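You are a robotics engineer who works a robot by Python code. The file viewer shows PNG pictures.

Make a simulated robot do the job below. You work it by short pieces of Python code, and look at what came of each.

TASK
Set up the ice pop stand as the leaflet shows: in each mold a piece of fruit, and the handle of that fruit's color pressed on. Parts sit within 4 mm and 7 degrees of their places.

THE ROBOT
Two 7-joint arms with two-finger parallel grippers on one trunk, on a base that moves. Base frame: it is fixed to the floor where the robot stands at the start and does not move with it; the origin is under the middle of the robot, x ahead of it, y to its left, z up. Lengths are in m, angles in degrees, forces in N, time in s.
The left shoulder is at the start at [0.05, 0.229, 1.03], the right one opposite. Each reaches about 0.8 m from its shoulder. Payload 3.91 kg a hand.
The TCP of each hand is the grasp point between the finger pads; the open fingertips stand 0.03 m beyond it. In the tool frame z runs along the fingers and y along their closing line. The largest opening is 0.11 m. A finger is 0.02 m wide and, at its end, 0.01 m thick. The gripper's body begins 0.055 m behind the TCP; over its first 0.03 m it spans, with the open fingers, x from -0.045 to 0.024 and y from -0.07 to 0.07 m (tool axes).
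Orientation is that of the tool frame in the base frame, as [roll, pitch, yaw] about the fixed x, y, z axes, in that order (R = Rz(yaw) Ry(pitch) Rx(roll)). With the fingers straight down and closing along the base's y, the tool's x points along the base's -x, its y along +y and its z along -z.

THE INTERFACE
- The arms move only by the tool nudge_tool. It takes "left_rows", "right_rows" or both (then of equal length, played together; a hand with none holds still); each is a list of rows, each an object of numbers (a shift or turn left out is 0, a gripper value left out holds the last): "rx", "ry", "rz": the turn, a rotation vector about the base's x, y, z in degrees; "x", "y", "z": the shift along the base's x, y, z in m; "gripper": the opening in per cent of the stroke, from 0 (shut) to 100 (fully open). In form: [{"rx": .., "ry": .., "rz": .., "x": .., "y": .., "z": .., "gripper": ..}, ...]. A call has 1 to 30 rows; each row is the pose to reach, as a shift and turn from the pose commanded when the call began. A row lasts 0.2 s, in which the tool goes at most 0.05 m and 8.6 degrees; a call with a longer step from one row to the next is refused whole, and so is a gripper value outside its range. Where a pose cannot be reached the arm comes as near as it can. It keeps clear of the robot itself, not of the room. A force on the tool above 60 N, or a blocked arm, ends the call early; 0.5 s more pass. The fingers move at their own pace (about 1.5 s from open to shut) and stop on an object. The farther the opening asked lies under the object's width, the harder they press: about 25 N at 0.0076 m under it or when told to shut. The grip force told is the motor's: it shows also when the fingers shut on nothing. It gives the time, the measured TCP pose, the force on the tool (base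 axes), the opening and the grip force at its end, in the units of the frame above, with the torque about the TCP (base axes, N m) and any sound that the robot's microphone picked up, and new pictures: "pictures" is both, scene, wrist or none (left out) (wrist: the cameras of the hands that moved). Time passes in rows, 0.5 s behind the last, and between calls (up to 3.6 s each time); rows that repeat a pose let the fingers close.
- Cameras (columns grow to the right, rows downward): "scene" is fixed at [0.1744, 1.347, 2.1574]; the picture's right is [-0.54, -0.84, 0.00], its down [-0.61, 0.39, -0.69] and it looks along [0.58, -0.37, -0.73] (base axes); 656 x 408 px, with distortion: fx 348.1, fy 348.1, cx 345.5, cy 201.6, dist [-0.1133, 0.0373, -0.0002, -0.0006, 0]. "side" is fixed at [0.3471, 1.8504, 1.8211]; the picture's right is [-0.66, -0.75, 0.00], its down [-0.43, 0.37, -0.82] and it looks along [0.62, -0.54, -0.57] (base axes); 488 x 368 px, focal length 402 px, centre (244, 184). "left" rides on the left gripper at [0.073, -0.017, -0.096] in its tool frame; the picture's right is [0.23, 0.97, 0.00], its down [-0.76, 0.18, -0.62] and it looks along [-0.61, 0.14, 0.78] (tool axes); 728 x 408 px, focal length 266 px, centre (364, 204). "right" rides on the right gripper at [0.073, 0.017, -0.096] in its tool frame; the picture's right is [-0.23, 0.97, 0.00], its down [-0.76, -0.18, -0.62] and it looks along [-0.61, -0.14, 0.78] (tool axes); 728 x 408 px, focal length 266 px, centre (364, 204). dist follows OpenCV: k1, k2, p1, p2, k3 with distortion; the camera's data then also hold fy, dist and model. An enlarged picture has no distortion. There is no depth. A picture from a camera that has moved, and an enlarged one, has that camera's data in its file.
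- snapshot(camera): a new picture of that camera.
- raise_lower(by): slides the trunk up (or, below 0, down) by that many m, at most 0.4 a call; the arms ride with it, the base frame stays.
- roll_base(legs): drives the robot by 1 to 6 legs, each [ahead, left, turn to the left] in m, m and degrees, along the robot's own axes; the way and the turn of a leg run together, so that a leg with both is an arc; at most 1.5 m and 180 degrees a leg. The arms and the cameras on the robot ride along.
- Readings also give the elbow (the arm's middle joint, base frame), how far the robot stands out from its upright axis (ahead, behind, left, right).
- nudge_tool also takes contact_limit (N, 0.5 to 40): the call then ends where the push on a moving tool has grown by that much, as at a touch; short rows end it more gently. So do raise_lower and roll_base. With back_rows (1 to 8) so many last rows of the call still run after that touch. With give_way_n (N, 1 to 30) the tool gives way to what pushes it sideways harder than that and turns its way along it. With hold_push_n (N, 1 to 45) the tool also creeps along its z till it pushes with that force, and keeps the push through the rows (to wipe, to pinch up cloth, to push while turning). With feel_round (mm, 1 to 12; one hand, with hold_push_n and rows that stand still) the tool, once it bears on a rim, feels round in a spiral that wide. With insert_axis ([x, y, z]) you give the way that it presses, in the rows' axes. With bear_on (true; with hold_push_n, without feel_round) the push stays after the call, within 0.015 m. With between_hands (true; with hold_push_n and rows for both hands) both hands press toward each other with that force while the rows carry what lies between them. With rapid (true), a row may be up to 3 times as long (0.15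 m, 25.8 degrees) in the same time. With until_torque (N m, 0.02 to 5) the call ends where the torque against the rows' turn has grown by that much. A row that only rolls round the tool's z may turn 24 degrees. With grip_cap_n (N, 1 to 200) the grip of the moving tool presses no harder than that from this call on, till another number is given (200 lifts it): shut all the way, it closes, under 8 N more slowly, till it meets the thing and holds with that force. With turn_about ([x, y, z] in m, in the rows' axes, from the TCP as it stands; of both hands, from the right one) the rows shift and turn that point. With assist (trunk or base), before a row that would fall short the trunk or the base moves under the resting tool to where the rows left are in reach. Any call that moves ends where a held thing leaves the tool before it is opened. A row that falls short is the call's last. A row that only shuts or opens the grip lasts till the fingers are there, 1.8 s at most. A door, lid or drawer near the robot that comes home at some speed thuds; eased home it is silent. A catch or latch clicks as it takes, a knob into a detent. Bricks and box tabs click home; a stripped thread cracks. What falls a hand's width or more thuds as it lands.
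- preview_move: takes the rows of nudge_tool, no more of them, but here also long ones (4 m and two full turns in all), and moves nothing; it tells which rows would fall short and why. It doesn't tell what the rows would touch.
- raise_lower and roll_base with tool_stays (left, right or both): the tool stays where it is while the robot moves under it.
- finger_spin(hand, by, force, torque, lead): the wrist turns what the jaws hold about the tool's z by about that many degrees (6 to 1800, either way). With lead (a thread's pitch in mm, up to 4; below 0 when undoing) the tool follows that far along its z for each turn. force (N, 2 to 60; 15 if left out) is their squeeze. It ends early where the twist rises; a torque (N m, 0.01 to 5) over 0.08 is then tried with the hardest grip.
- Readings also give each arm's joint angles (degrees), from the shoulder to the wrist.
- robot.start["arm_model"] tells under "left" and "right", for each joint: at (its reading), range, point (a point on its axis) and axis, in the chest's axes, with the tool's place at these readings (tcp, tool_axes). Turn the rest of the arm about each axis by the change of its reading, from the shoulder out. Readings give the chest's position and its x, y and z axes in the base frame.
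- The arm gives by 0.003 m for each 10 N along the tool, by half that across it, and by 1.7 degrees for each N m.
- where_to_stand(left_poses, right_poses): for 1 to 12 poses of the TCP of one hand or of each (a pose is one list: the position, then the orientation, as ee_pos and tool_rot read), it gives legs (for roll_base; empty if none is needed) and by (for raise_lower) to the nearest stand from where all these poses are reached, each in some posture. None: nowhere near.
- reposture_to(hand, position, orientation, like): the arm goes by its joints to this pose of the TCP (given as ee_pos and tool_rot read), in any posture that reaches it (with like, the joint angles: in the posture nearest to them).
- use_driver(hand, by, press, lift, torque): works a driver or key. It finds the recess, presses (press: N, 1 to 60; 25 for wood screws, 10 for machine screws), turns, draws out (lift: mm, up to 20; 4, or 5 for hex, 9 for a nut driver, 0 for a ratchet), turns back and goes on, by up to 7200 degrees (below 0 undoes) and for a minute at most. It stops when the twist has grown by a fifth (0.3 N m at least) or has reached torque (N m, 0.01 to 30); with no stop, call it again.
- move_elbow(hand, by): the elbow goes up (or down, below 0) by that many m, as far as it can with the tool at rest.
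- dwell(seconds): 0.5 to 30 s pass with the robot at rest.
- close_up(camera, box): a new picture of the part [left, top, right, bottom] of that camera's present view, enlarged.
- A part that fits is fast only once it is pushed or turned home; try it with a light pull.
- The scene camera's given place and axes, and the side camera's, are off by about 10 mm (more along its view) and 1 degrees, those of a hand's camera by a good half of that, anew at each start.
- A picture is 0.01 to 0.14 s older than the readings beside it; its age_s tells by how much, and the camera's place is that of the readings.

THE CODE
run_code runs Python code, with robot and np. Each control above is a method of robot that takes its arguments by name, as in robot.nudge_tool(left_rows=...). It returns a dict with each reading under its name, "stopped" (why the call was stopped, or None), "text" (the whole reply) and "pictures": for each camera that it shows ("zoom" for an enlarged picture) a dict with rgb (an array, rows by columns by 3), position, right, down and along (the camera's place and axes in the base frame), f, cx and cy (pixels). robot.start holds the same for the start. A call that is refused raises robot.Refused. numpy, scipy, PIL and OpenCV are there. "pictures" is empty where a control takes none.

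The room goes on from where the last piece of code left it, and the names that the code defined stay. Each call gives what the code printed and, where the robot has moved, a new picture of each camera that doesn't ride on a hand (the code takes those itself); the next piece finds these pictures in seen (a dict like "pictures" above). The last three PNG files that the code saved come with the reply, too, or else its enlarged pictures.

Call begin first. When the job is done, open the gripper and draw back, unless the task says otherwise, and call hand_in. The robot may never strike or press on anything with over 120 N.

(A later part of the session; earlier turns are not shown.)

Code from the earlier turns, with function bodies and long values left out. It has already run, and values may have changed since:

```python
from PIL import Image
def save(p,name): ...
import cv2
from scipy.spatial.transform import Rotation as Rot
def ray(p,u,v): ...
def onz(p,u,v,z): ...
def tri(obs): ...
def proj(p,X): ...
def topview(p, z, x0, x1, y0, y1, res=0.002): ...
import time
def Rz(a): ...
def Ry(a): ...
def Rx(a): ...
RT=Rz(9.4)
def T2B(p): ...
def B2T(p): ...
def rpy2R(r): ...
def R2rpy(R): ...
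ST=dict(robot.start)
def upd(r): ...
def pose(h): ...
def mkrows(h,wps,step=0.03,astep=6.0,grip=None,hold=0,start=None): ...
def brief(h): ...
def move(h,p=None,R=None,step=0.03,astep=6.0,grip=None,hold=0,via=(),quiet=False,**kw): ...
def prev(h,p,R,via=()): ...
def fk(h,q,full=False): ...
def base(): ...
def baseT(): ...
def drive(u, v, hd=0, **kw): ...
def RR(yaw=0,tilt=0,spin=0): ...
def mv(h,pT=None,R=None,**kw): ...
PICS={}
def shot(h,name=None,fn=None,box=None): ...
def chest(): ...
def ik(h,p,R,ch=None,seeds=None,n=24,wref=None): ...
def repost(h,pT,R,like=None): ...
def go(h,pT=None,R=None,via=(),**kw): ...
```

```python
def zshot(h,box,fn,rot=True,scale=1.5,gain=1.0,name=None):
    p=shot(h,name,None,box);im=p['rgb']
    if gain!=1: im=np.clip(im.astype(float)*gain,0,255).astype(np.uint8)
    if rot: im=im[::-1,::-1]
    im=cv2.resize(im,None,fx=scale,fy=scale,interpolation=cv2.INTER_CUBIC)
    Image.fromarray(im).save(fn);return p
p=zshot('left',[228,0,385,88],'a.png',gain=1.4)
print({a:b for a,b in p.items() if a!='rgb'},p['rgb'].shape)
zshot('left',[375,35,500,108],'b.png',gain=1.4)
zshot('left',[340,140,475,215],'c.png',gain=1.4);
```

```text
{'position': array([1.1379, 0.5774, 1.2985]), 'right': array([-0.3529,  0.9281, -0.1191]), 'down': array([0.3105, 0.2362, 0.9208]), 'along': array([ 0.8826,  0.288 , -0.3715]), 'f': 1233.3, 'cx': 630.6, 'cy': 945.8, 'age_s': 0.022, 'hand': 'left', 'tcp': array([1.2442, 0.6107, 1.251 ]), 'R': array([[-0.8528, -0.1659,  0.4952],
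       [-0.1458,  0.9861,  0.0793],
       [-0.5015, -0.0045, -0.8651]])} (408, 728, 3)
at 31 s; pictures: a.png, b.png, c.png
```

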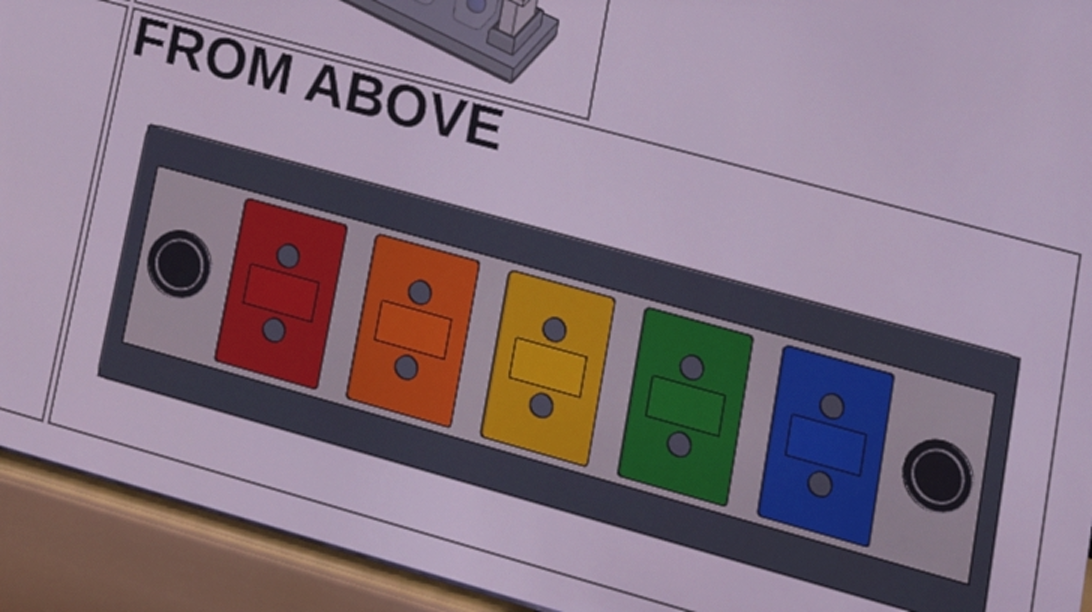

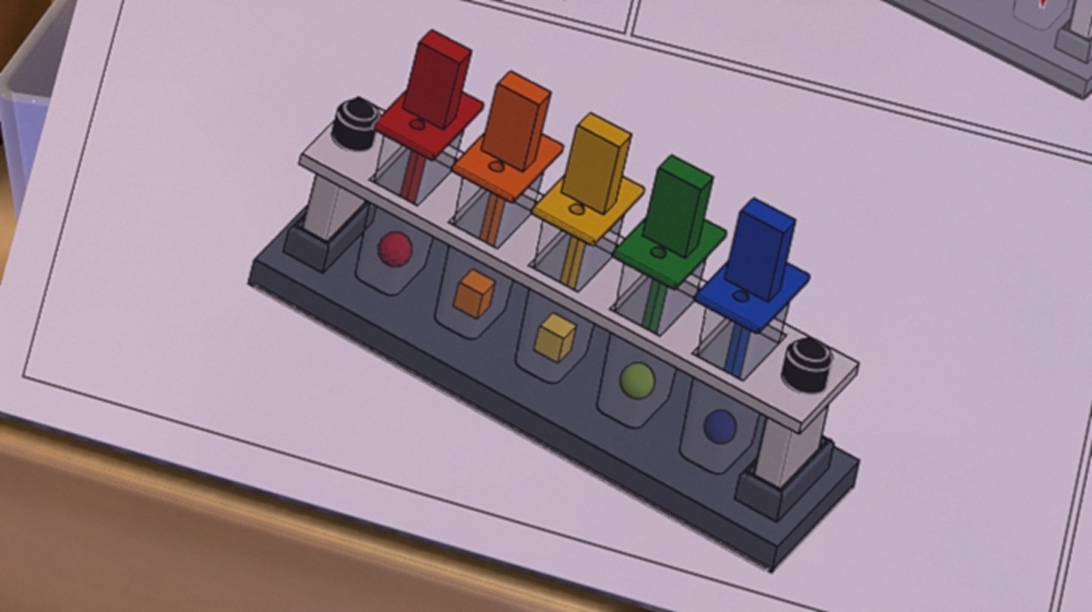

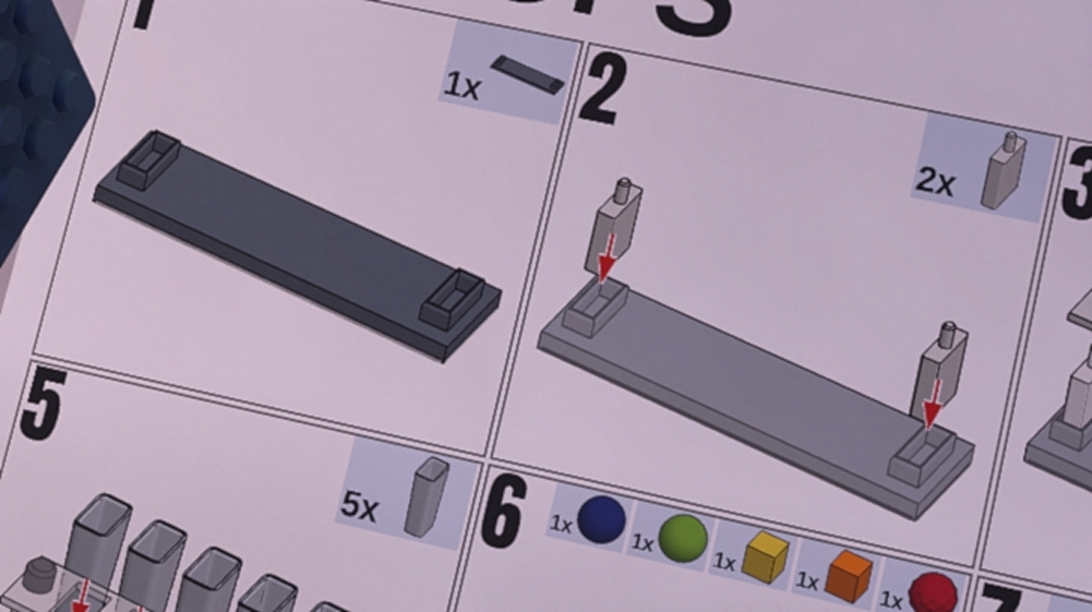

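```python
zshot('left',[240,130,360,198],'a.png',gain=1.4)
zshot('left',[355,90,485,170],'b.png',gain=1.4)
zshot('left',[270,70,395,145],'c.png',gain=1.4);
```

```text
at 31 s; pictures: a.png, b.png, c.png
```

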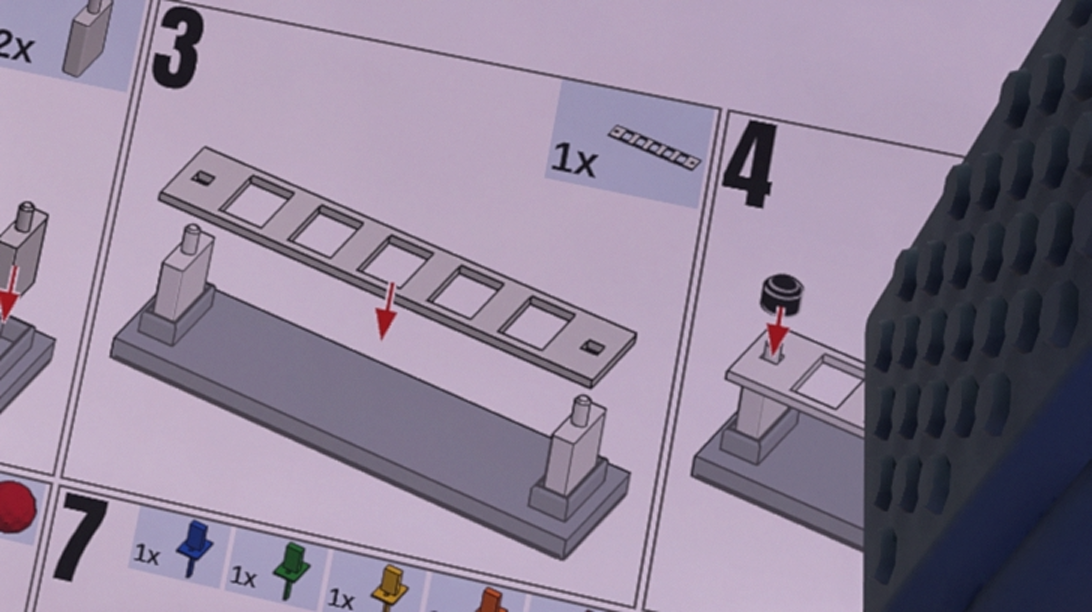

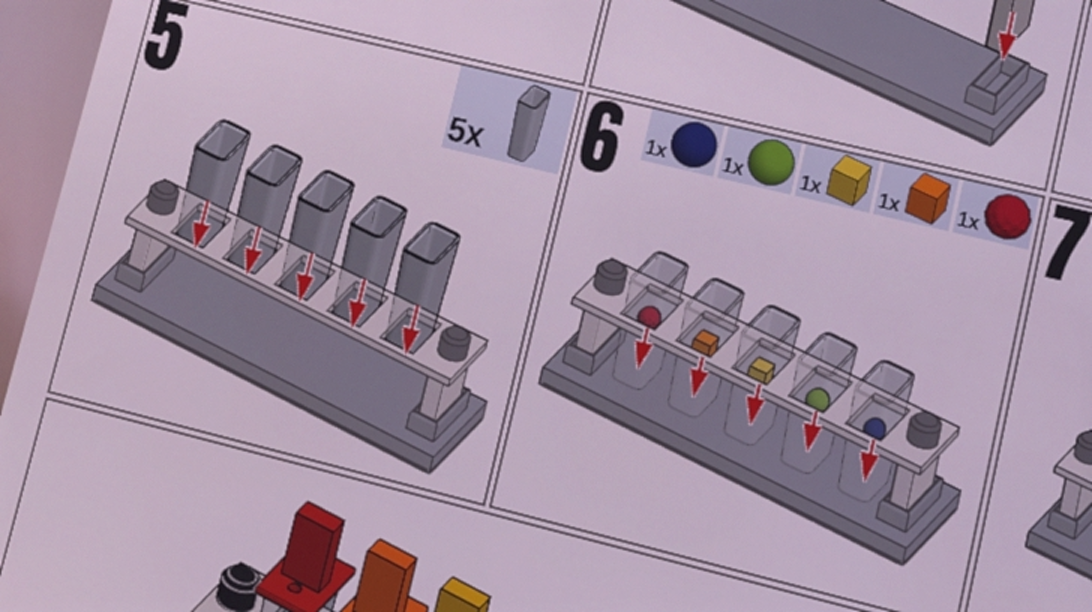

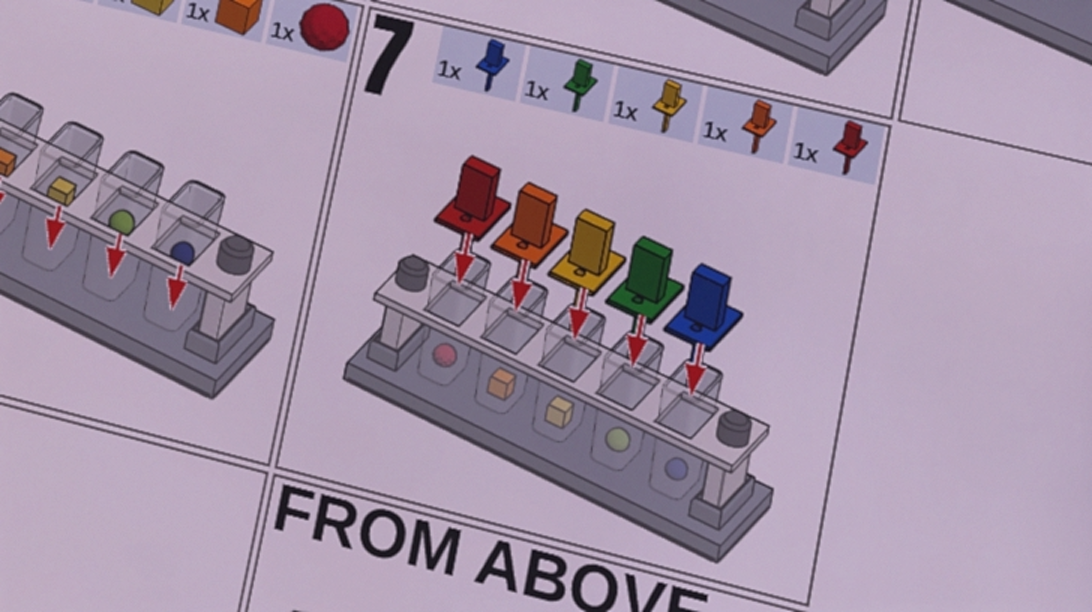

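```python
go('left',[1.29,0.30,1.23],RR(-5,28))
p=shot('left','L3')
zshot('left',[260,120,400,200],'a.png',gain=1.4)
go('left',[1.22,0.25,1.17],RR(-20,12))
p=shot('left','L4');Image.fromarray(cv2.resize(p['rgb'][::-1,::-1],None,fx=2,fy=2,interpolation=cv2.INTER_CUBIC)).save('b.png')
```

```text
left T [1.291  0.2966 1.2276] rpyT [179.7  28.2 174.9] F [0.1, 1.0, 0.1] gap 0.11 gf 0.1 q [97.8, 4.6, -71.2, 61.7, 65.2, -92.9, 48.5] elbT [1.0374 0.5341 1.2888]
   err mm 4.3 deg 0.3
left T [1.2212 0.2529 1.1719] rpyT [-179.9   11.6  159.9] F [1.2, 0.2, 0.4] gap 0.11 gf 0.1 q [93.9, 0.7, -72.2, 63.8, 77.5, -99.0, 41.4] elbT [1.0416 0.5139 1.2677]
   err mm 3.7 deg 0.4
at 33 s; pictures: scene, side, a.png, b.png
```

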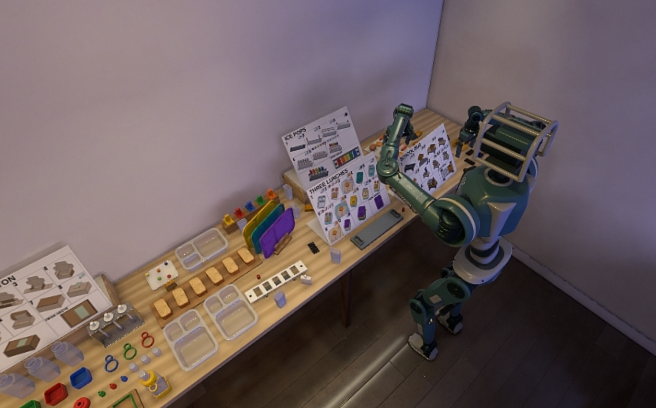

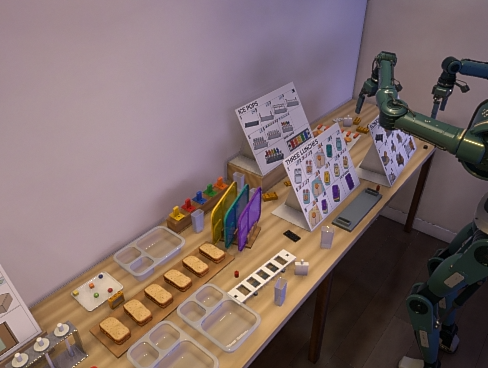

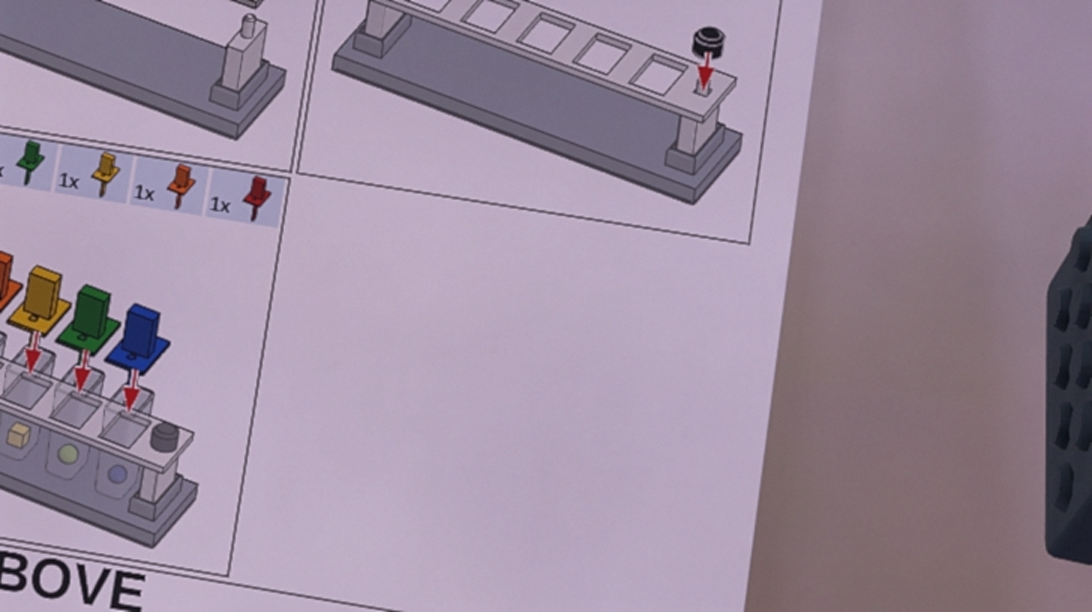

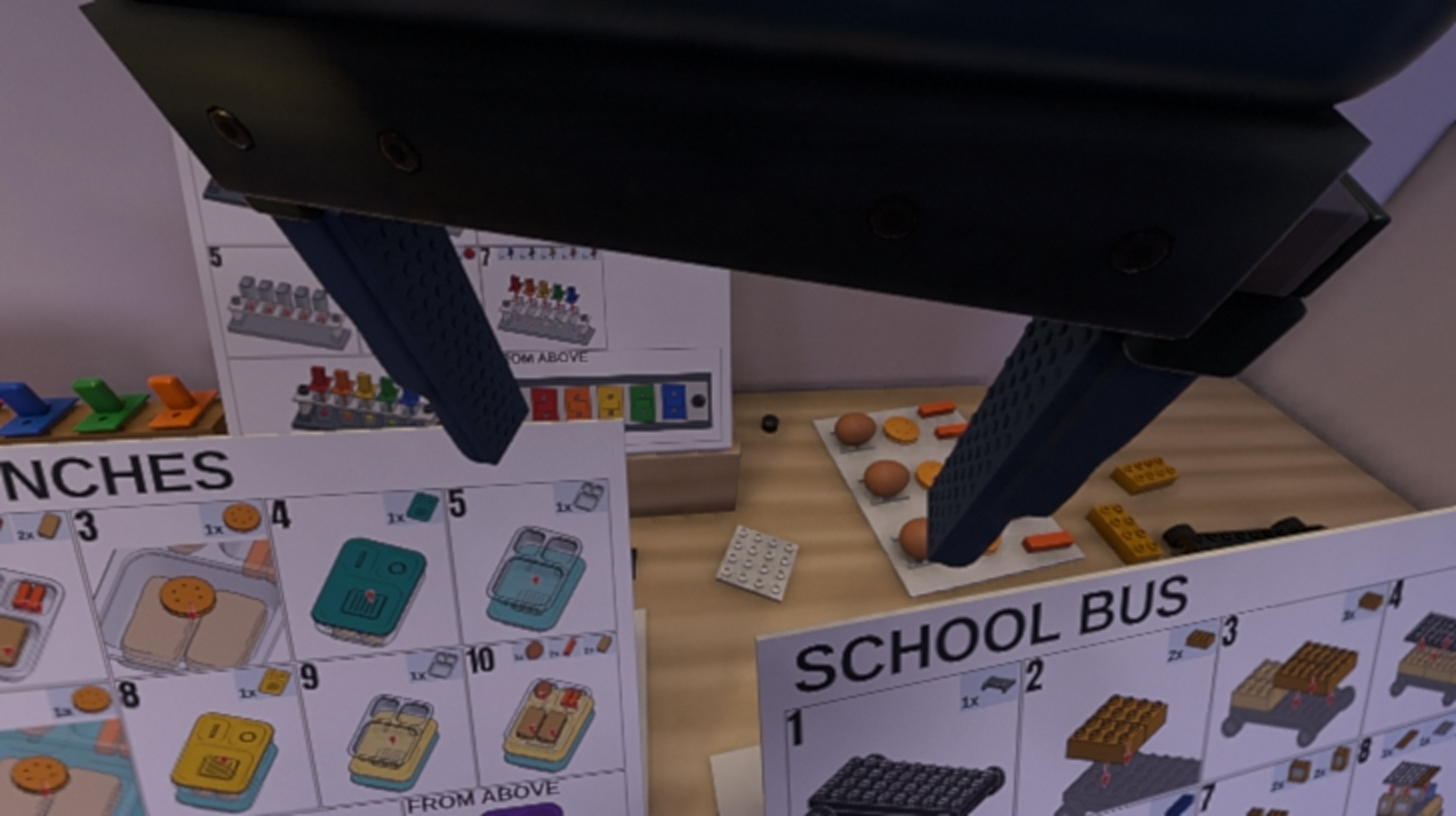

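```python
L4=PICS['L4'];L2=PICS['L2']
def inv(u,v,s=2,W=728,H=408): return (W-1-((u+.5)/s-.5), H-1-((v+.5)/s-.5))
X,e=tri([(L4,*inv(770,424)),(L2,223,12)]);print(B2T(X),e)
print(B2T(onz(L4,*inv(770,424),0.77)))
for n,a in [('box corner',(737,510)),('tray',(813,420)),('tray',(912,596)),('wall',(760,391)),('wall',(1000,385))]:
    print(n,B2T(onz(L4,*inv(*a),0.765)))
u,v=inv(770,424)
zshot('left',[u-60,v-34,u+61,v+34],'a.png',gain=1.5);
```

```text
[1.594  0.136  0.8246] [0.0006468623176512508, 0.0006468623176513719]
[1.6542 0.1184 0.77  ]
box corner [1.516  0.1837 0.765 ]
tray [1.6632 0.055  0.765 ]
tray [1.3905 0.0218 0.765 ]
wall [1.7328 0.1178 0.765 ]
wall [ 1.7211 -0.2595  0.765 ]
at 33 s; pictures: a.png
```

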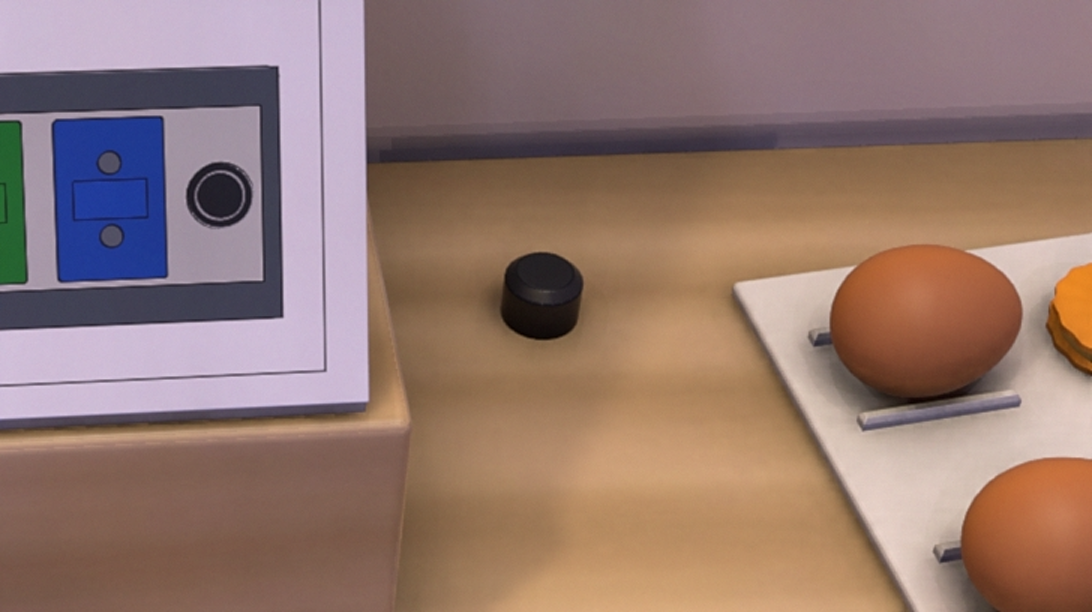

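```python
CAMP={'left':np.array([0.073,-0.017,-0.096]),'right':np.array([0.073,0.017,-0.096])}
def lookpose(h,tgtT,R,dist,ang=24):
    d=R@np.array([-np.sin(np.radians(ang)),0,np.cos(np.radians(ang))])
    c=T2B(tgtT)-d*dist
    return B2T(c-R@CAMP[h])
go('left',[1.08,0.45,1.17],RR(0,15))
tg=[1.26,0.49,0.92]
cands=[(0,25,0,.36),(-25,30,0,.36),(-30,30,-35,.36),(0,15,-30,.36),(0,45,-10,.36),(0,50,25,.34),(15,30,40,.36),(25,25,10,.34),(10,5,10,.36),(-15,10,25,.36),(-20,40,45,.36),(0,30,0,.30)]
for y,t,s,d in cands:
    R=RR(y,t,s);p=lookpose('left',tg,R,d);tip=p+RT.T@R[:,2]*0.03
    print((y,t,s),p,'clear',round(float((tip-np.array(tg))@np.array([-.88,0,.47])),3),prev('left',T2B(p),R)[:90])
```

```text
left T [1.0817 0.452  1.1699] rpyT [-179.6   15.3  180. ] F [0.2, -0.1, -0.6] gap 0.11 gf 0.1 q [96.9, 45.0, -74.4, 121.9, 90.2, -101.0, 76.5] elbT [0.9611 0.7329 1.2731]
   err mm 2.7 deg 0.5
(0, 25, 0) [1.095 0.507 1.1  ] clear 0.206 every row is in reach
(-25, 30, 0) [1.104  0.5815 1.085 ] clear 0.191 every row is in reach
(-30, 30, -35) [1.0926 0.5541 1.0867] clear 0.202 every row is in reach
(0, 15, -30) [1.1301 0.468  1.1263] clear 0.191 every row is in reach
(0, 45, -10) [1.0421 0.494  1.0315] clear 0.215 left hand would fall short: row 2, 3 (row 2: joint 4 at its end (1 is at the shoulder); sh
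(0, 50, 25) [1.0622 0.533  1.0181] clear 0.191 left hand would fall short: row 3, 4 (row 3: joint 4 at its end (1 is at the shoulder); sh
(15, 30, 40) [1.094  0.5079 1.099 ] clear 0.205 every row is in reach
(25, 25, 10) [1.1155 0.4536 1.0886] clear 0.183 every row is in reach
(10, 5, 10) [1.1668 0.5035 1.1459] clear 0.172 every row is in reach
(-15, 10, 25) [1.1765 0.5605 1.139 ] clear 0.158 every row is in reach
(-20, 40, 45) [1.1125 0.6117 1.0727] clear 0.175 every row is in reach
(0, 30, 0) [1.1285 0.507  1.0497] clear 0.151 every row is in reach
at 35 s; pictures: scene, side
```

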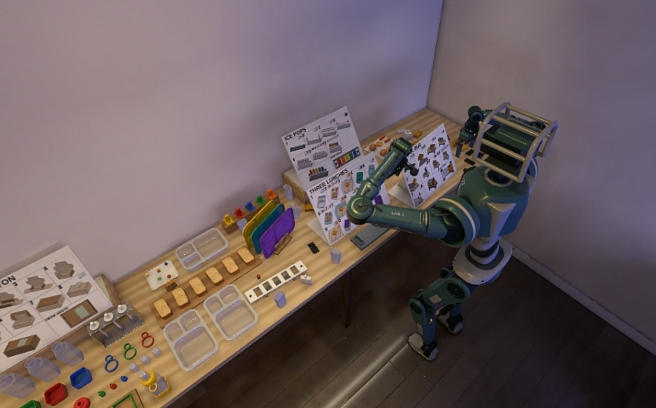

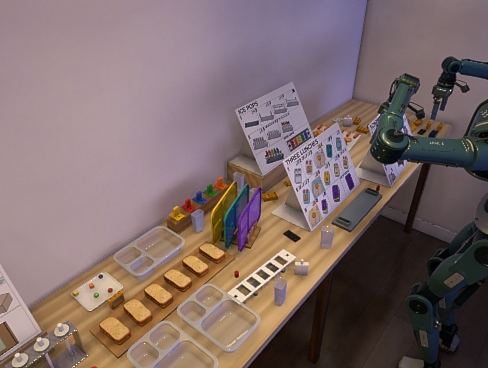

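```python
CAL={'left':[],'right':[]}
def settle(t=0.5): return upd(robot.dwell(seconds=t))
def calrun(h,tg,cands):
    for y,t,s,d in cands:
        R=RR(y,t,s);p=lookpose(h,tg,R,d)
        try: go(h,p,R,quiet=True,hold=1)
        except Exception as e: print('skip',y,t,s,e); continue
        settle();q=shot(h);CAL[h].append(q)
        Rc=np.array([q['right'],q['down'],q['along']]).T
        print(np.round(q['R'].T@(q['position']-q['tcp'])*1000,1),np.round(q['R'].T@q['along'],4),np.round(q['R'].T@q['right'],4))
calrun('left',tg,[(0,25,0,.36),(-25,30,0,.36),(-30,30,-35,.36),(0,15,-30,.36),(0,42,-10,.28),(0,45,25,.27),(15,30,40,.36),(25,25,10,.34),(10,5,10,.36),(-15,10,25,.36),(-20,40,45,.33),(0,30,0,.28),(25,20,-25,.33),(0,0,0,.38)])
Image.fromarray(np.vstack([np.hstack([cv2.resize(q['rgb'],None,fx=.5,fy=.5) for q in CAL['left'][i:i+4]]) for i in range(0,len(CAL['left'])//4*4,4)])).save('a.png')
```

```text
[ 71.7 -16.7 -97.3] [-0.6064  0.1395  0.7829] [0.227  0.974  0.0023]
[ 72.3 -16.9 -95.6] [-0.6085  0.1437  0.7805] [ 0.227   0.9738 -0.0024]
[ 73.1 -17.6 -96.5] [-0.6081  0.1366  0.782 ] [0.2248 0.9743 0.0046]
[ 72.1 -16.7 -96.7] [-0.6049  0.141   0.7837] [ 0.226   0.9741 -0.0009]
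[ 72.4 -17.  -96.4] [-0.6067  0.1418  0.7823] [ 0.2248  0.9744 -0.0024]
[ 71.  -17.6 -97.3] [-0.6062  0.1399  0.7828] [0.2256 0.9742 0.0006]
[ 71.7 -17.8 -95. ] [-0.6059  0.1446  0.7823] [ 0.2295  0.9734 -0.0021]
[ 73.1 -18.  -97.5] [-0.6083  0.1405  0.7811] [0.2253 0.9743 0.0003]
[ 73.  -17.4 -96.9] [-0.6058  0.1416  0.7829] [0.2278 0.9737 0.0003]
[ 71.9 -17.5 -96.1] [-0.6042  0.142   0.7841] [ 0.2279  0.9737 -0.0008]
[ 71.6 -16.7 -96.9] [-0.6079  0.1385  0.7818] [0.2264 0.974  0.0036]
[ 70.7 -16.5 -97. ] [-0.6073  0.1394  0.7821] [0.2247 0.9744 0.0009]
[ 71.7 -16.8 -97.2] [-0.6063  0.142   0.7824] [0.2281 0.9736 0.0002]
[ 73.2 -18.2 -97.1] [-0.6072  0.1439  0.7814] [ 0.2299  0.9732 -0.0007]
at 67 s; pictures: scene, side, a.png
```

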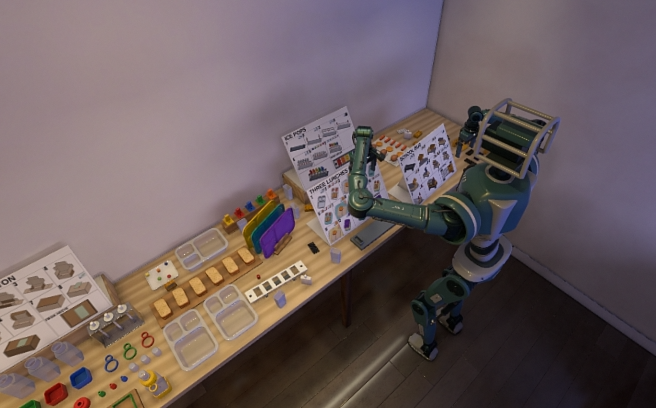

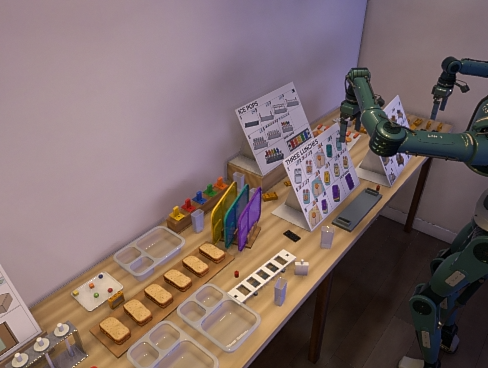

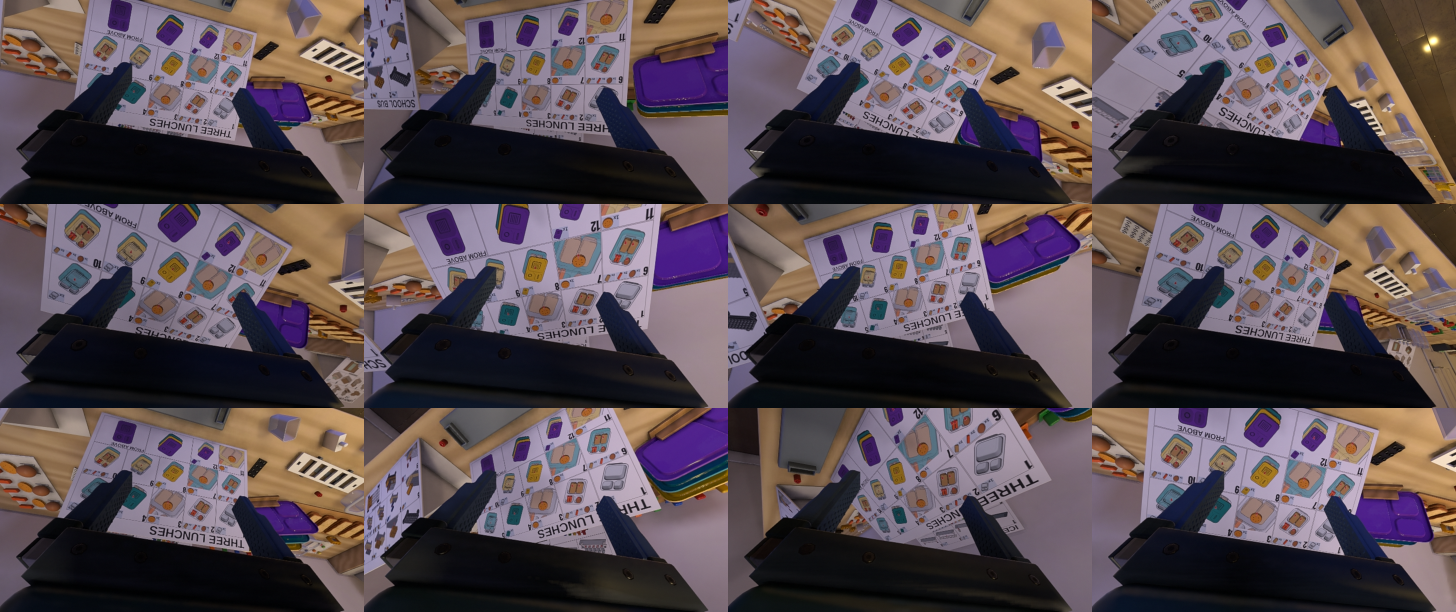

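```python
from scipy.sparse import lil_matrix
def camR(q): 
    M=np.array([q['right'],q['down'],q['along']],float).T
    U,_,V=np.linalg.svd(M);return U@V
def gmask(h):
    m=np.full((408,728),255,np.uint8)
    poly=np.array([(0,408),(0,300),(25,290),(70,225),(120,210),(195,140),(245,115),(272,120),(272,170),(222,243),(495,285),(455,200),(478,168),(500,172),(540,215),(590,290),(630,305),(700,400),(728,408)])
    if h=='right': poly=np.c_[727-poly[:,0],poly[:,1]]
    cv2.fillPoly(m,[poly.astype(np.int32)],0)
    return cv2.erode(m,np.ones((15,15),np.uint8))
sift=cv2.SIFT_create(contrastThreshold=0.02,enable_precise_upscale=True)
def feats(q):
    if 'kp' not in q:
        g=cv2.cvtColor(q['rgb'],cv2.COLOR_RGB2GRAY)
        g=cv2.normalize(g,None,0,255,cv2.NORM_MINMAX)
        k,d=sift.detectAndCompute(g,gmask(q['hand']));q['kp']=np.array([a.pt for a in k]);q['des']=d
    return q['kp'],q['des']
def tracks(Q,tol=0.012):
    par={}
    def find(a):
        while par.setdefault(a,a)!=a: a=par[a]
        return a
    bf=cv2.BFMatcher()
    for i in range(len(Q)):
        for j in range(i+1,len(Q)):
            ki,di=feats(Q[i]);kj,dj=feats(Q[j])
            ms=[m for m,n in bf.knnMatch(di,dj,k=2) if m.distance<0.72*n.distance]
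            if len(ms)<12: continue
            a=ki[[m.queryIdx for m in ms]];b=kj[[m.trainIdx for m in ms]]
            K=np.array([[266,0,364],[0,266,204],[0,0,1.]])
            E,inl=cv2.findEssentialMat(a,b,K,cv2.RANSAC,0.999,0.7)
            if inl is None: continue
            for m,ok,x,y in zip(ms,inl.ravel(),a,b):
                if ok:
                    X,e=tri([(Q[i],*x),(Q[j],*y)])
                    if max(e)<tol: par[find((i,m.queryIdx))]=find((j,m.trainIdx))
    G={}
    for a in list(par): G.setdefault(find(a),[]).append(a)
    return [g for g in G.values() if len(g)>=3 and len(set(a for a,b in g))==len(g)]
def bundle(Q,off=0.0,freef=False,verbose=True):
    TR=tracks(Q);pts=[];ob=[]
    for g in TR:
        X,e=tri([(Q[i],*Q[i]['kp'][k]) for i,k in g])
        if max(e)<0.012 and 0.1<np.linalg.norm(X-Q[g[0][0]]['position'])<1.2:
            for i,k in g: ob.append((i,len(pts),*Q[i]['kp'][k]))
            pts.append(X)
    ob=np.array(ob);pts=np.array(pts);ci=ob[:,0].astype(int);pi=ob[:,1].astype(int);uv=ob[:,2:]+off
    n=len(Q);R0=np.array([camR(q) for q in Q]);P0=np.array([q['position'] for q in Q])
    def unpack(x):
        d=x[:6];c=x[7:7+6*n].reshape(n,6);X=x[7+6*n:].reshape(-1,3)
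        Rn=R0@Rot.from_rotvec(c[:,3:]).as_matrix()
        R=Rn@Rot.from_rotvec(d[3:]).as_matrix();P=P0+c[:,:3]+Rn@d[:3]
        return d,c,X,R,P
    def f(x):
        d,c,X,R,P=unpack(x)
        y=np.einsum('nji,nj->ni',R[ci],X[pi]-P[ci])
        r=(y[:,:2]/y[:,2:]*(266+x[6])+[364,204]-uv)/0.3
        nr=np.linalg.norm(r,axis=1,keepdims=True)+1e-9
        r=r*np.sqrt(2*np.log1p(nr**2/2))/nr
        return np.r_[r.ravel(),(c/[.0005,.0005,.0005,.0017,.0017,.0017]).ravel(),d/[.006,.006,.006,.012,.012,.012],x[6]/(3 if freef else 0.01)]
    m=len(ob);N=7+6*n+pts.size
    A=lil_matrix((2*m+6*n+7,N),dtype=int);ii=np.arange(m)
    for k in range(2):
        for s in range(7):A[2*ii+k,s]=1
        for s in range(6):A[2*ii+k,7+6*ci+s]=1
        for s in range(3):A[2*ii+k,7+6*n+3*pi+s]=1
    for s in range(6*n):A[2*m+s,7+s]=1
    for s in range(7):A[2*m+6*n+s,s]=1
    from scipy.optimize._numdiff import approx_derivative,group_columns
    from scipy.sparse.linalg import spsolve
    import scipy.sparse as sp
    A=A.tocsr();gr=group_columns(A)
    x=np.r_[np.zeros(7+6*n),pts.ravel()];lam=1e-4;r=f(x)
    for it in range(60):
        J=approx_derivative(f,x,method='2-point',abs_step=1e-7,sparsity=(A,gr));H=(J.T@J).tocsc()
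        while True:
            dx=-spsolve(H+lam*sp.diags(H.diagonal()),J.T@r);r2=f(x+dx)
            if r2@r2<r@r or lam>1e4: break
            lam*=10
        gain=r@r-r2@r2;x=x+dx;r=r2;lam=max(lam/10,1e-10)
        if gain<1e-3:break
    d,c,X,R,P=unpack(x)
    e=np.zeros((N,7));e[np.arange(7),np.arange(7)]=1
    sd=np.sqrt(np.abs(np.diag(spsolve(H,e)[:7])))
    if verbose:
        print('pts',len(pts),'obs',m,'it',it,'med res px',np.median(np.abs(r[:2*m]))*.3)
        print('d mm',d[:3]*1000,'deg',np.degrees(d[3:]),'df',x[6]);print('sd',sd[:3]*1000,np.degrees(sd[3:6]),sd[6])
        print('pose noise rms mm',c[:,:3].std(0)*1000,'deg',np.degrees(c[:,3:].std(0)))
    return dict(d=d,c=c,X=X,R=R,P=P)
t=time.time()
B=bundle(CAL['left'],off=0.5);B2=bundle(CAL['left'],off=0.5,freef=True);print(time.time()-t)
```

```text
pts 909 obs 4636 it 59 med res px nan
d mm [nan nan nan] deg [nan nan nan] df nan
sd [nan nan nan] [nan nan nan] nan
pose noise rms mm [nan nan nan] deg [nan nan nan]
pts 909 obs 4636 it 59 med res px nan
d mm [nan nan nan] deg [nan nan nan] df nan
sd [nan nan nan] [nan nan nan] nan
pose noise rms mm [nan nan nan] deg [nan nan nan]
20.564155101776123
at 67 s; pictures: none, as the robot has not moved
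```

```python
def bundle(Q,off=0.5,freef=False,verbose=True,src='cam'):
    TR=tracks(Q);pts=[];ob=[]
    for g in TR:
        X,e=tri([(Q[i],*Q[i]['kp'][k]) for i,k in g])
        if max(e)<0.012 and 0.1<np.linalg.norm(X-Q[g[0][0]]['position'])<1.2:
            for i,k in g: ob.append((i,len(pts),*Q[i]['kp'][k]))
            pts.append(X)
    ob=np.array(ob);X=np.array(pts);ci=ob[:,0].astype(int);pi=ob[:,1].astype(int);uv=ob[:,2:]+off
    n=len(Q);R0=np.array([camR(q) for q in Q]);P0=np.array([q['position'] for q in Q])
    if src=='tcp':
        Rm=Rot.from_matrix([q['R'].T@camR(q) for q in Q]).mean().as_matrix();pm=np.mean([q['R'].T@(q['position']-q['tcp']) for q in Q],0)
        R0=np.array([q['R']@Rm for q in Q]);P0=np.array([q['tcp']+q['R']@pm for q in Q])
    def cams(d,c):
        Rn=R0@Rot.from_rotvec(c[:,3:]).as_matrix()
        return Rn@Rot.from_rotvec(d[3:6]).as_matrix(),P0+c[:,:3]+Rn@d[:3]
    def res(d,c,X):
        R,P=cams(d,c);y=np.einsum('nji,nj->ni',R[ci],X[pi]-P[ci])
        return (y[:,:2]/y[:,2:]*(266+d[6])+[364,204]-uv)/0.3
    d=np.zeros(7);c=np.zeros((n,6));m=len(ob);N=7+6*n;M=len(X)
    pw=1/np.r_[[.006]*3,[.012]*3,3 if freef else .01,np.tile([.0005]*3+[.0017]*3,n)]**2
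    for it in range(30):
        r=res(d,c,X);sc=max(1.5,20*0.6**it);w=1/(1+(r**2).sum(1)/sc**2);h=1e-7
        Jc=np.zeros((m,2,N));Jp=np.zeros((m,2,3))
        for k in range(7): e=np.zeros(7);e[k]=h;Jc[:,:,k]=(res(d+e,c,X)-r)/h
        for k in range(6): e=np.zeros(6);e[k]=h;Jc[np.arange(m),:,7+6*ci+k]=(res(d,c+e,X)-r)/h
        for k in range(3): e=np.zeros(3);e[k]=h;Jp[:,:,k]=(res(d,c,X+e)-r)/h
        sw=np.sqrt(w);Jc*=sw[:,None,None];Jp*=sw[:,None,None];rw=r*sw[:,None]
        J2=Jc.reshape(-1,N);U=J2.T@J2+np.diag(pw);gc=J2.T@rw.ravel()+pw*np.r_[d,c.ravel()]
        V=np.tile(np.eye(3)*100.,(M,1,1));np.add.at(V,pi,np.einsum('nai,naj->nij',Jp,Jp))
        W=np.zeros((M,N,3));np.add.at(W,pi,np.einsum('nai,naj->nij',Jc,Jp))
        gp=np.zeros((M,3));np.add.at(gp,pi,np.einsum('nai,na->ni',Jp,rw))
        Vi=np.linalg.inv(V);WV=W@Vi
        Sm=U-np.einsum('mik,mjk->ij',WV,W,optimize=True);dx=-np.linalg.solve(Sm,gc-np.einsum('mik,mk->i',WV,gp))
        X=X-np.einsum('mij,mj->mi',Vi,gp+np.einsum('mik,i->mk',W,dx));d=d+dx[:7];c=c+dx[7:].reshape(n,6)
    sd=np.sqrt(np.diag(np.linalg.inv(Sm))[:7]);R,P=cams(d,c)
    if verbose:
        print('pts',M,'obs',m,'med res px',np.median(np.abs(r))*.3)
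        print('d mm',d[:3]*1000,'deg',np.degrees(d[3:6]),'df',d[6]);print('sd',sd[:3]*1000,np.degrees(sd[3:6]),sd[6])
        print('pose noise rms mm',c[:,:3].std(0)*1000,'deg',np.degrees(c[:,3:].std(0)))
    return dict(d=d,c=c,X=X,R=R,P=P)
t=time.time()
B=bundle(CAL['left']);B2=bundle(CAL['left'],freef=True);B3=bundle(CAL['left'],src='tcp');print(time.time()-t)
```

```text
pts 909 obs 4636 med res px 0.11253266279683061
d mm [-4.3739 -0.4436  4.8986] deg [ 0.3417 -0.2203 -0.4794] df 0.0002962999481133103
sd [0.4327 0.5375 1.3476] [0.0585 0.0774 0.07  ] 0.009991900989757345
pose noise rms mm [0.4497 0.441  0.6176] deg [0.049  0.0485 0.0377]
pts 909 obs 4636 med res px 0.11261788917606452
d mm [-4.3922 -0.5316  4.8171] deg [ 0.3337 -0.2187 -0.4798] df 0.24297624068303286
sd [0.433  0.5452 1.3513] [0.0591 0.0774 0.07  ] 0.24764413141116842
pose noise rms mm [0.448  0.4437 0.614 ] deg [0.05   0.0487 0.0386]
pts 909 obs 4636 med res px 0.11222344529485895
d mm [-3.8554 -0.5084  5.1178] deg [ 0.4163 -0.2316 -0.4925] df 7.040727924064367e-05
sd [0.433  0.5384 1.3478] [0.0585 0.0774 0.07  ] 0.00999192420814163
pose noise rms mm [0.4615 0.4055 0.3317] deg [0.0548 0.0965 0.0584]
13.242079019546509
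at 67 s; pictures: none, as the robot has not moved
```

```python
go('left',[1.05,0.66,1.15],RR(0,10))
go('right',[1.02,0.0,1.15],RR(0,10))
drive(0.678,0.68,0)
calrun('right',tg,[(0,25,0,.36),(25,30,0,.36),(30,30,35,.36),(0,15,30,.36),(0,42,10,.28),(0,45,-25,.27),(-15,30,-40,.36),(-25,25,-10,.34),(-10,5,-10,.36),(15,10,-25,.36),(20,40,-45,.33),(0,30,0,.28),(-25,20,25,.33),(0,0,0,.38),(40,35,0,.33),(0,20,0,.33)])
BR=bundle(CAL['right']);BR3=bundle(CAL['right'],src='tcp')
```

```text
left T [1.0511 0.659  1.1491] rpyT [ 179.7   10.1 -179.8] F [0.5, 0.1, -0.1] gap 0.11 gf 0.0 q [89.9, 83.5, -72.9, 123.4, 92.6, -96.7, 40.3] elbT [0.7848 0.8366 1.2572]
   err mm 1.8 deg 0.4
right T [ 1.0214 -0.0005  1.1508] rpyT [-179.9    9.9 -179.9] F [0.5, 0.6, 0.3] gap 0.1099 gf 0.0 q [81.0, 77.3, -61.0, 132.2, 94.1, -100.5, 53.8] elbT [ 0.8125 -0.2254  1.2493]
   err mm 1.7 deg 0.2
baseT (array([0.6792, 0.6836]), -0.5) stands [0.404, 0.295, 0.598, 0.594] chest z 1.2536
[ 71.6  16.8 -95.1] [-0.6073 -0.1424  0.7816] [-0.2266  0.974   0.0013]
[ 71.9  18.7 -95.6] [-0.607  -0.1403  0.7823] [-0.2259  0.9741 -0.0006]
[ 71.6  16.8 -97.7] [-0.6056 -0.1409  0.7832] [-0.2273  0.9738 -0.0006]
[ 71.2  18.  -96.7] [-0.606  -0.1424  0.7826] [-0.2292  0.9733 -0.0003]
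[ 72.9  18.3 -93.8] [-0.6053 -0.1428  0.7832] [-0.2274  0.9738  0.0017]
right T [1.1345 0.4611 1.0053] rpyT [-156.4   40.  -146.1] F [0.4, -1.3, -0.4] gap 0.1099 gf 0.1 q [70.4, 62.1, -92.9, 130.3, 24.1, -69.2, 57.0] elbT [0.8805 0.1916 1.1945]
   err mm 3.4 deg 0.6
[ 71.6  15.6 -96.1] [-0.6056 -0.141   0.7831] [-0.2276  0.9737 -0.0008]
[ 72.3  17.3 -95. ] [-0.6051 -0.1439  0.7831] [-0.2292  0.9734  0.0017]
[ 71.5  17.5 -94.7] [-0.6066 -0.1429  0.782 ] [-0.2273  0.9738  0.0018]
[ 72.5  16.3 -97. ] [-0.6077 -0.1394  0.7818] [-0.2238  0.9746 -0.0001]
right T [1.1767 0.4173 1.1369] rpyT [-175.6    9.  -139.2] F [-0.3, 0.5, 0.2] gap 0.1099 gf 0.0 q [84.9, 52.9, -69.6, 99.2, 84.5, -98.0, 3.8] elbT [0.9303 0.2204 1.2398]
   err mm 3.1 deg 0.5
[ 72.6  17.8 -97.2] [-0.6065 -0.1451  0.7818] [-0.229   0.9734  0.0029]
[ 72.7  16.3 -95.9] [-0.6075 -0.1403  0.7818] [-0.2259  0.9741 -0.0007]
[ 73.1  16.6 -95.3] [-0.6075 -0.1397  0.782 ] [-0.2271  0.9738 -0.0023]
[ 71.1  17.3 -95.7] [-0.6074 -0.1418  0.7817] [-0.226   0.9741  0.0012]
[ 72.2  17.2 -94.9] [-0.6083 -0.1384  0.7816] [-0.2255  0.9742 -0.0029]
[ 72.8  16.4 -96.7] [-0.6073 -0.1408  0.782 ] [-0.2267  0.9739 -0.0008]
[ 71.3  17.  -95.1] [-0.6041 -0.1433  0.784 ] [-0.2302  0.9731  0.0005]
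pts 806 obs 4158 med res px 0.10777899438045326
d mm [ 2.451  -0.7528 -5.7604] deg [-0.198   0.1984 -0.3399] df -5.694672553457486e-05
sd [0.4314 0.5387 1.3539] [0.0561 0.0753 0.0653] 0.009991791537701465
pose noise rms mm [0.4838 0.3986 0.4188] deg [0.0451 0.0506 0.0422]
pts 806 obs 4158 med res px 0.10794837768001742
d mm [ 3.1996 -1.7486 -5.3335] deg [-0.1849  0.2437 -0.3446] df -7.155329393013573e-05
sd [0.4313 0.5384 1.3543] [0.0561 0.0752 0.0652] 0.009991778841704884
pose noise rms mm [0.3158 0.4785 0.5578] deg [0.0617 0.0545 0.0648]
at 112 s; pictures: scene, side
```

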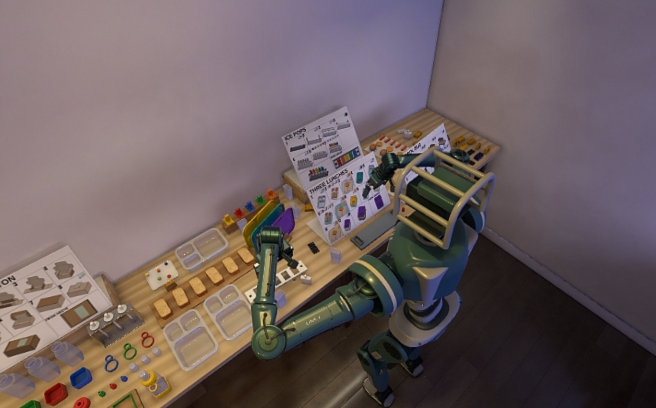

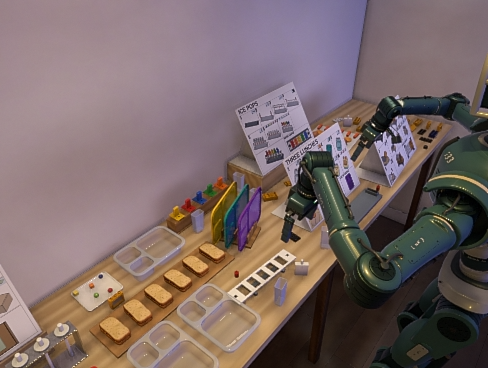

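```python
def grip(h,g,n=2,**kw):
    r=upd(robot.nudge_tool(**{h+'_rows':[dict(gripper=float(g))]*n},**kw))
    for l in r['text'].split('\n'):
        if any(w in l for w in('sound','thud','click','left the')): print('  >>',l)
    print(h,'gap',ST[h+'_finger_gap'],'gf',ST[h+'_grasp_force'],'F',ST[h+'_ft_force']);return r
def mount(h):
    Q=CAL[h]
    Rm=Rot.from_matrix([q['R'].T@camR(q) for q in Q]).mean().as_matrix();pm=np.mean([q['R'].T@(q['position']-q['tcp']) for q in Q],0)
    return Rm,pm
NOM={h:mount(h) for h in CAL}
DEL={'left':(B['d']+B3['d'])[:6]/2,'right':(BR['d']+BR3['d'])[:6]/2}
def toolcam(h,q):
    Rm,pm=NOM[h];d=DEL[h];R=Rm@Rot.from_rotvec(d[3:]).as_matrix()
    o=dict(q);o.update(position=pm+Rm@d[:3],right=R[:,0],down=R[:,1],along=R[:,2]);return o
def draw(q,segs,fn=None,scale=2,rot=False,gain=1.0,im=None,crop=None):
    # segs: list of (pts Nx3, color) polylines in the frame of q ; pixel centre convention: +0.5
    if im is None:
        im=np.clip(q['rgb'].astype(float)*gain,0,255).astype(np.uint8)
        im=cv2.resize(im,None,fx=scale,fy=scale,interpolation=cv2.INTER_CUBIC)
    for pts,col in segs:
        if min((np.array(X)-q['position'])@q['along'] for X in pts)<0.01: continue
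        uv=np.array([proj(q,X) for X in pts])*scale-0.5
        if len(uv)==1: cv2.circle(im,tuple(np.round(uv[0]*16).astype(int)),48,col,1,cv2.LINE_AA,4)
        else: cv2.polylines(im,[np.round(uv*16).astype(np.int32)],False,col,1,cv2.LINE_AA,4)
    if rot: im=im[::-1,::-1].copy()
    if fn: Image.fromarray(im).save(fn)
    return im
def fingersegs(gap):
    o=[]
    for s in(-1,1):
        y=s*gap/2
        o.append(([(-.01,y,-.02),(-.01,y,.03),(.01,y,.03),(.01,y,-.02)],(0,255,0)))
        o.append(([(.01,y,.03),(.01,y+s*.01,.03)],(255,255,0)))
    return o
FT={}
grip('right',25);settle()
q=shot('right',box=[280,100,448,194]);FT['r25']=(q,ST['right_finger_gap'])
draw(toolcam('right',q),fingersegs(ST['right_finger_gap']),'a.png',gain=1.6)
grip('left',25);settle()
q=shot('left',box=[280,100,448,194]);FT['l25']=(q,ST['left_finger_gap'])
draw(toolcam('left',q),fingersegs(ST['left_finger_gap']),'b.png',gain=1.6);
```

```text
right gap 0.0274 gf 0.0 F [0.3, -0.1, 0.0]
left gap 0.0278 gf 0.0 F [0.1, 0.0, 0.4]
at 116 s; pictures: scene, side, a.png, b.png
```

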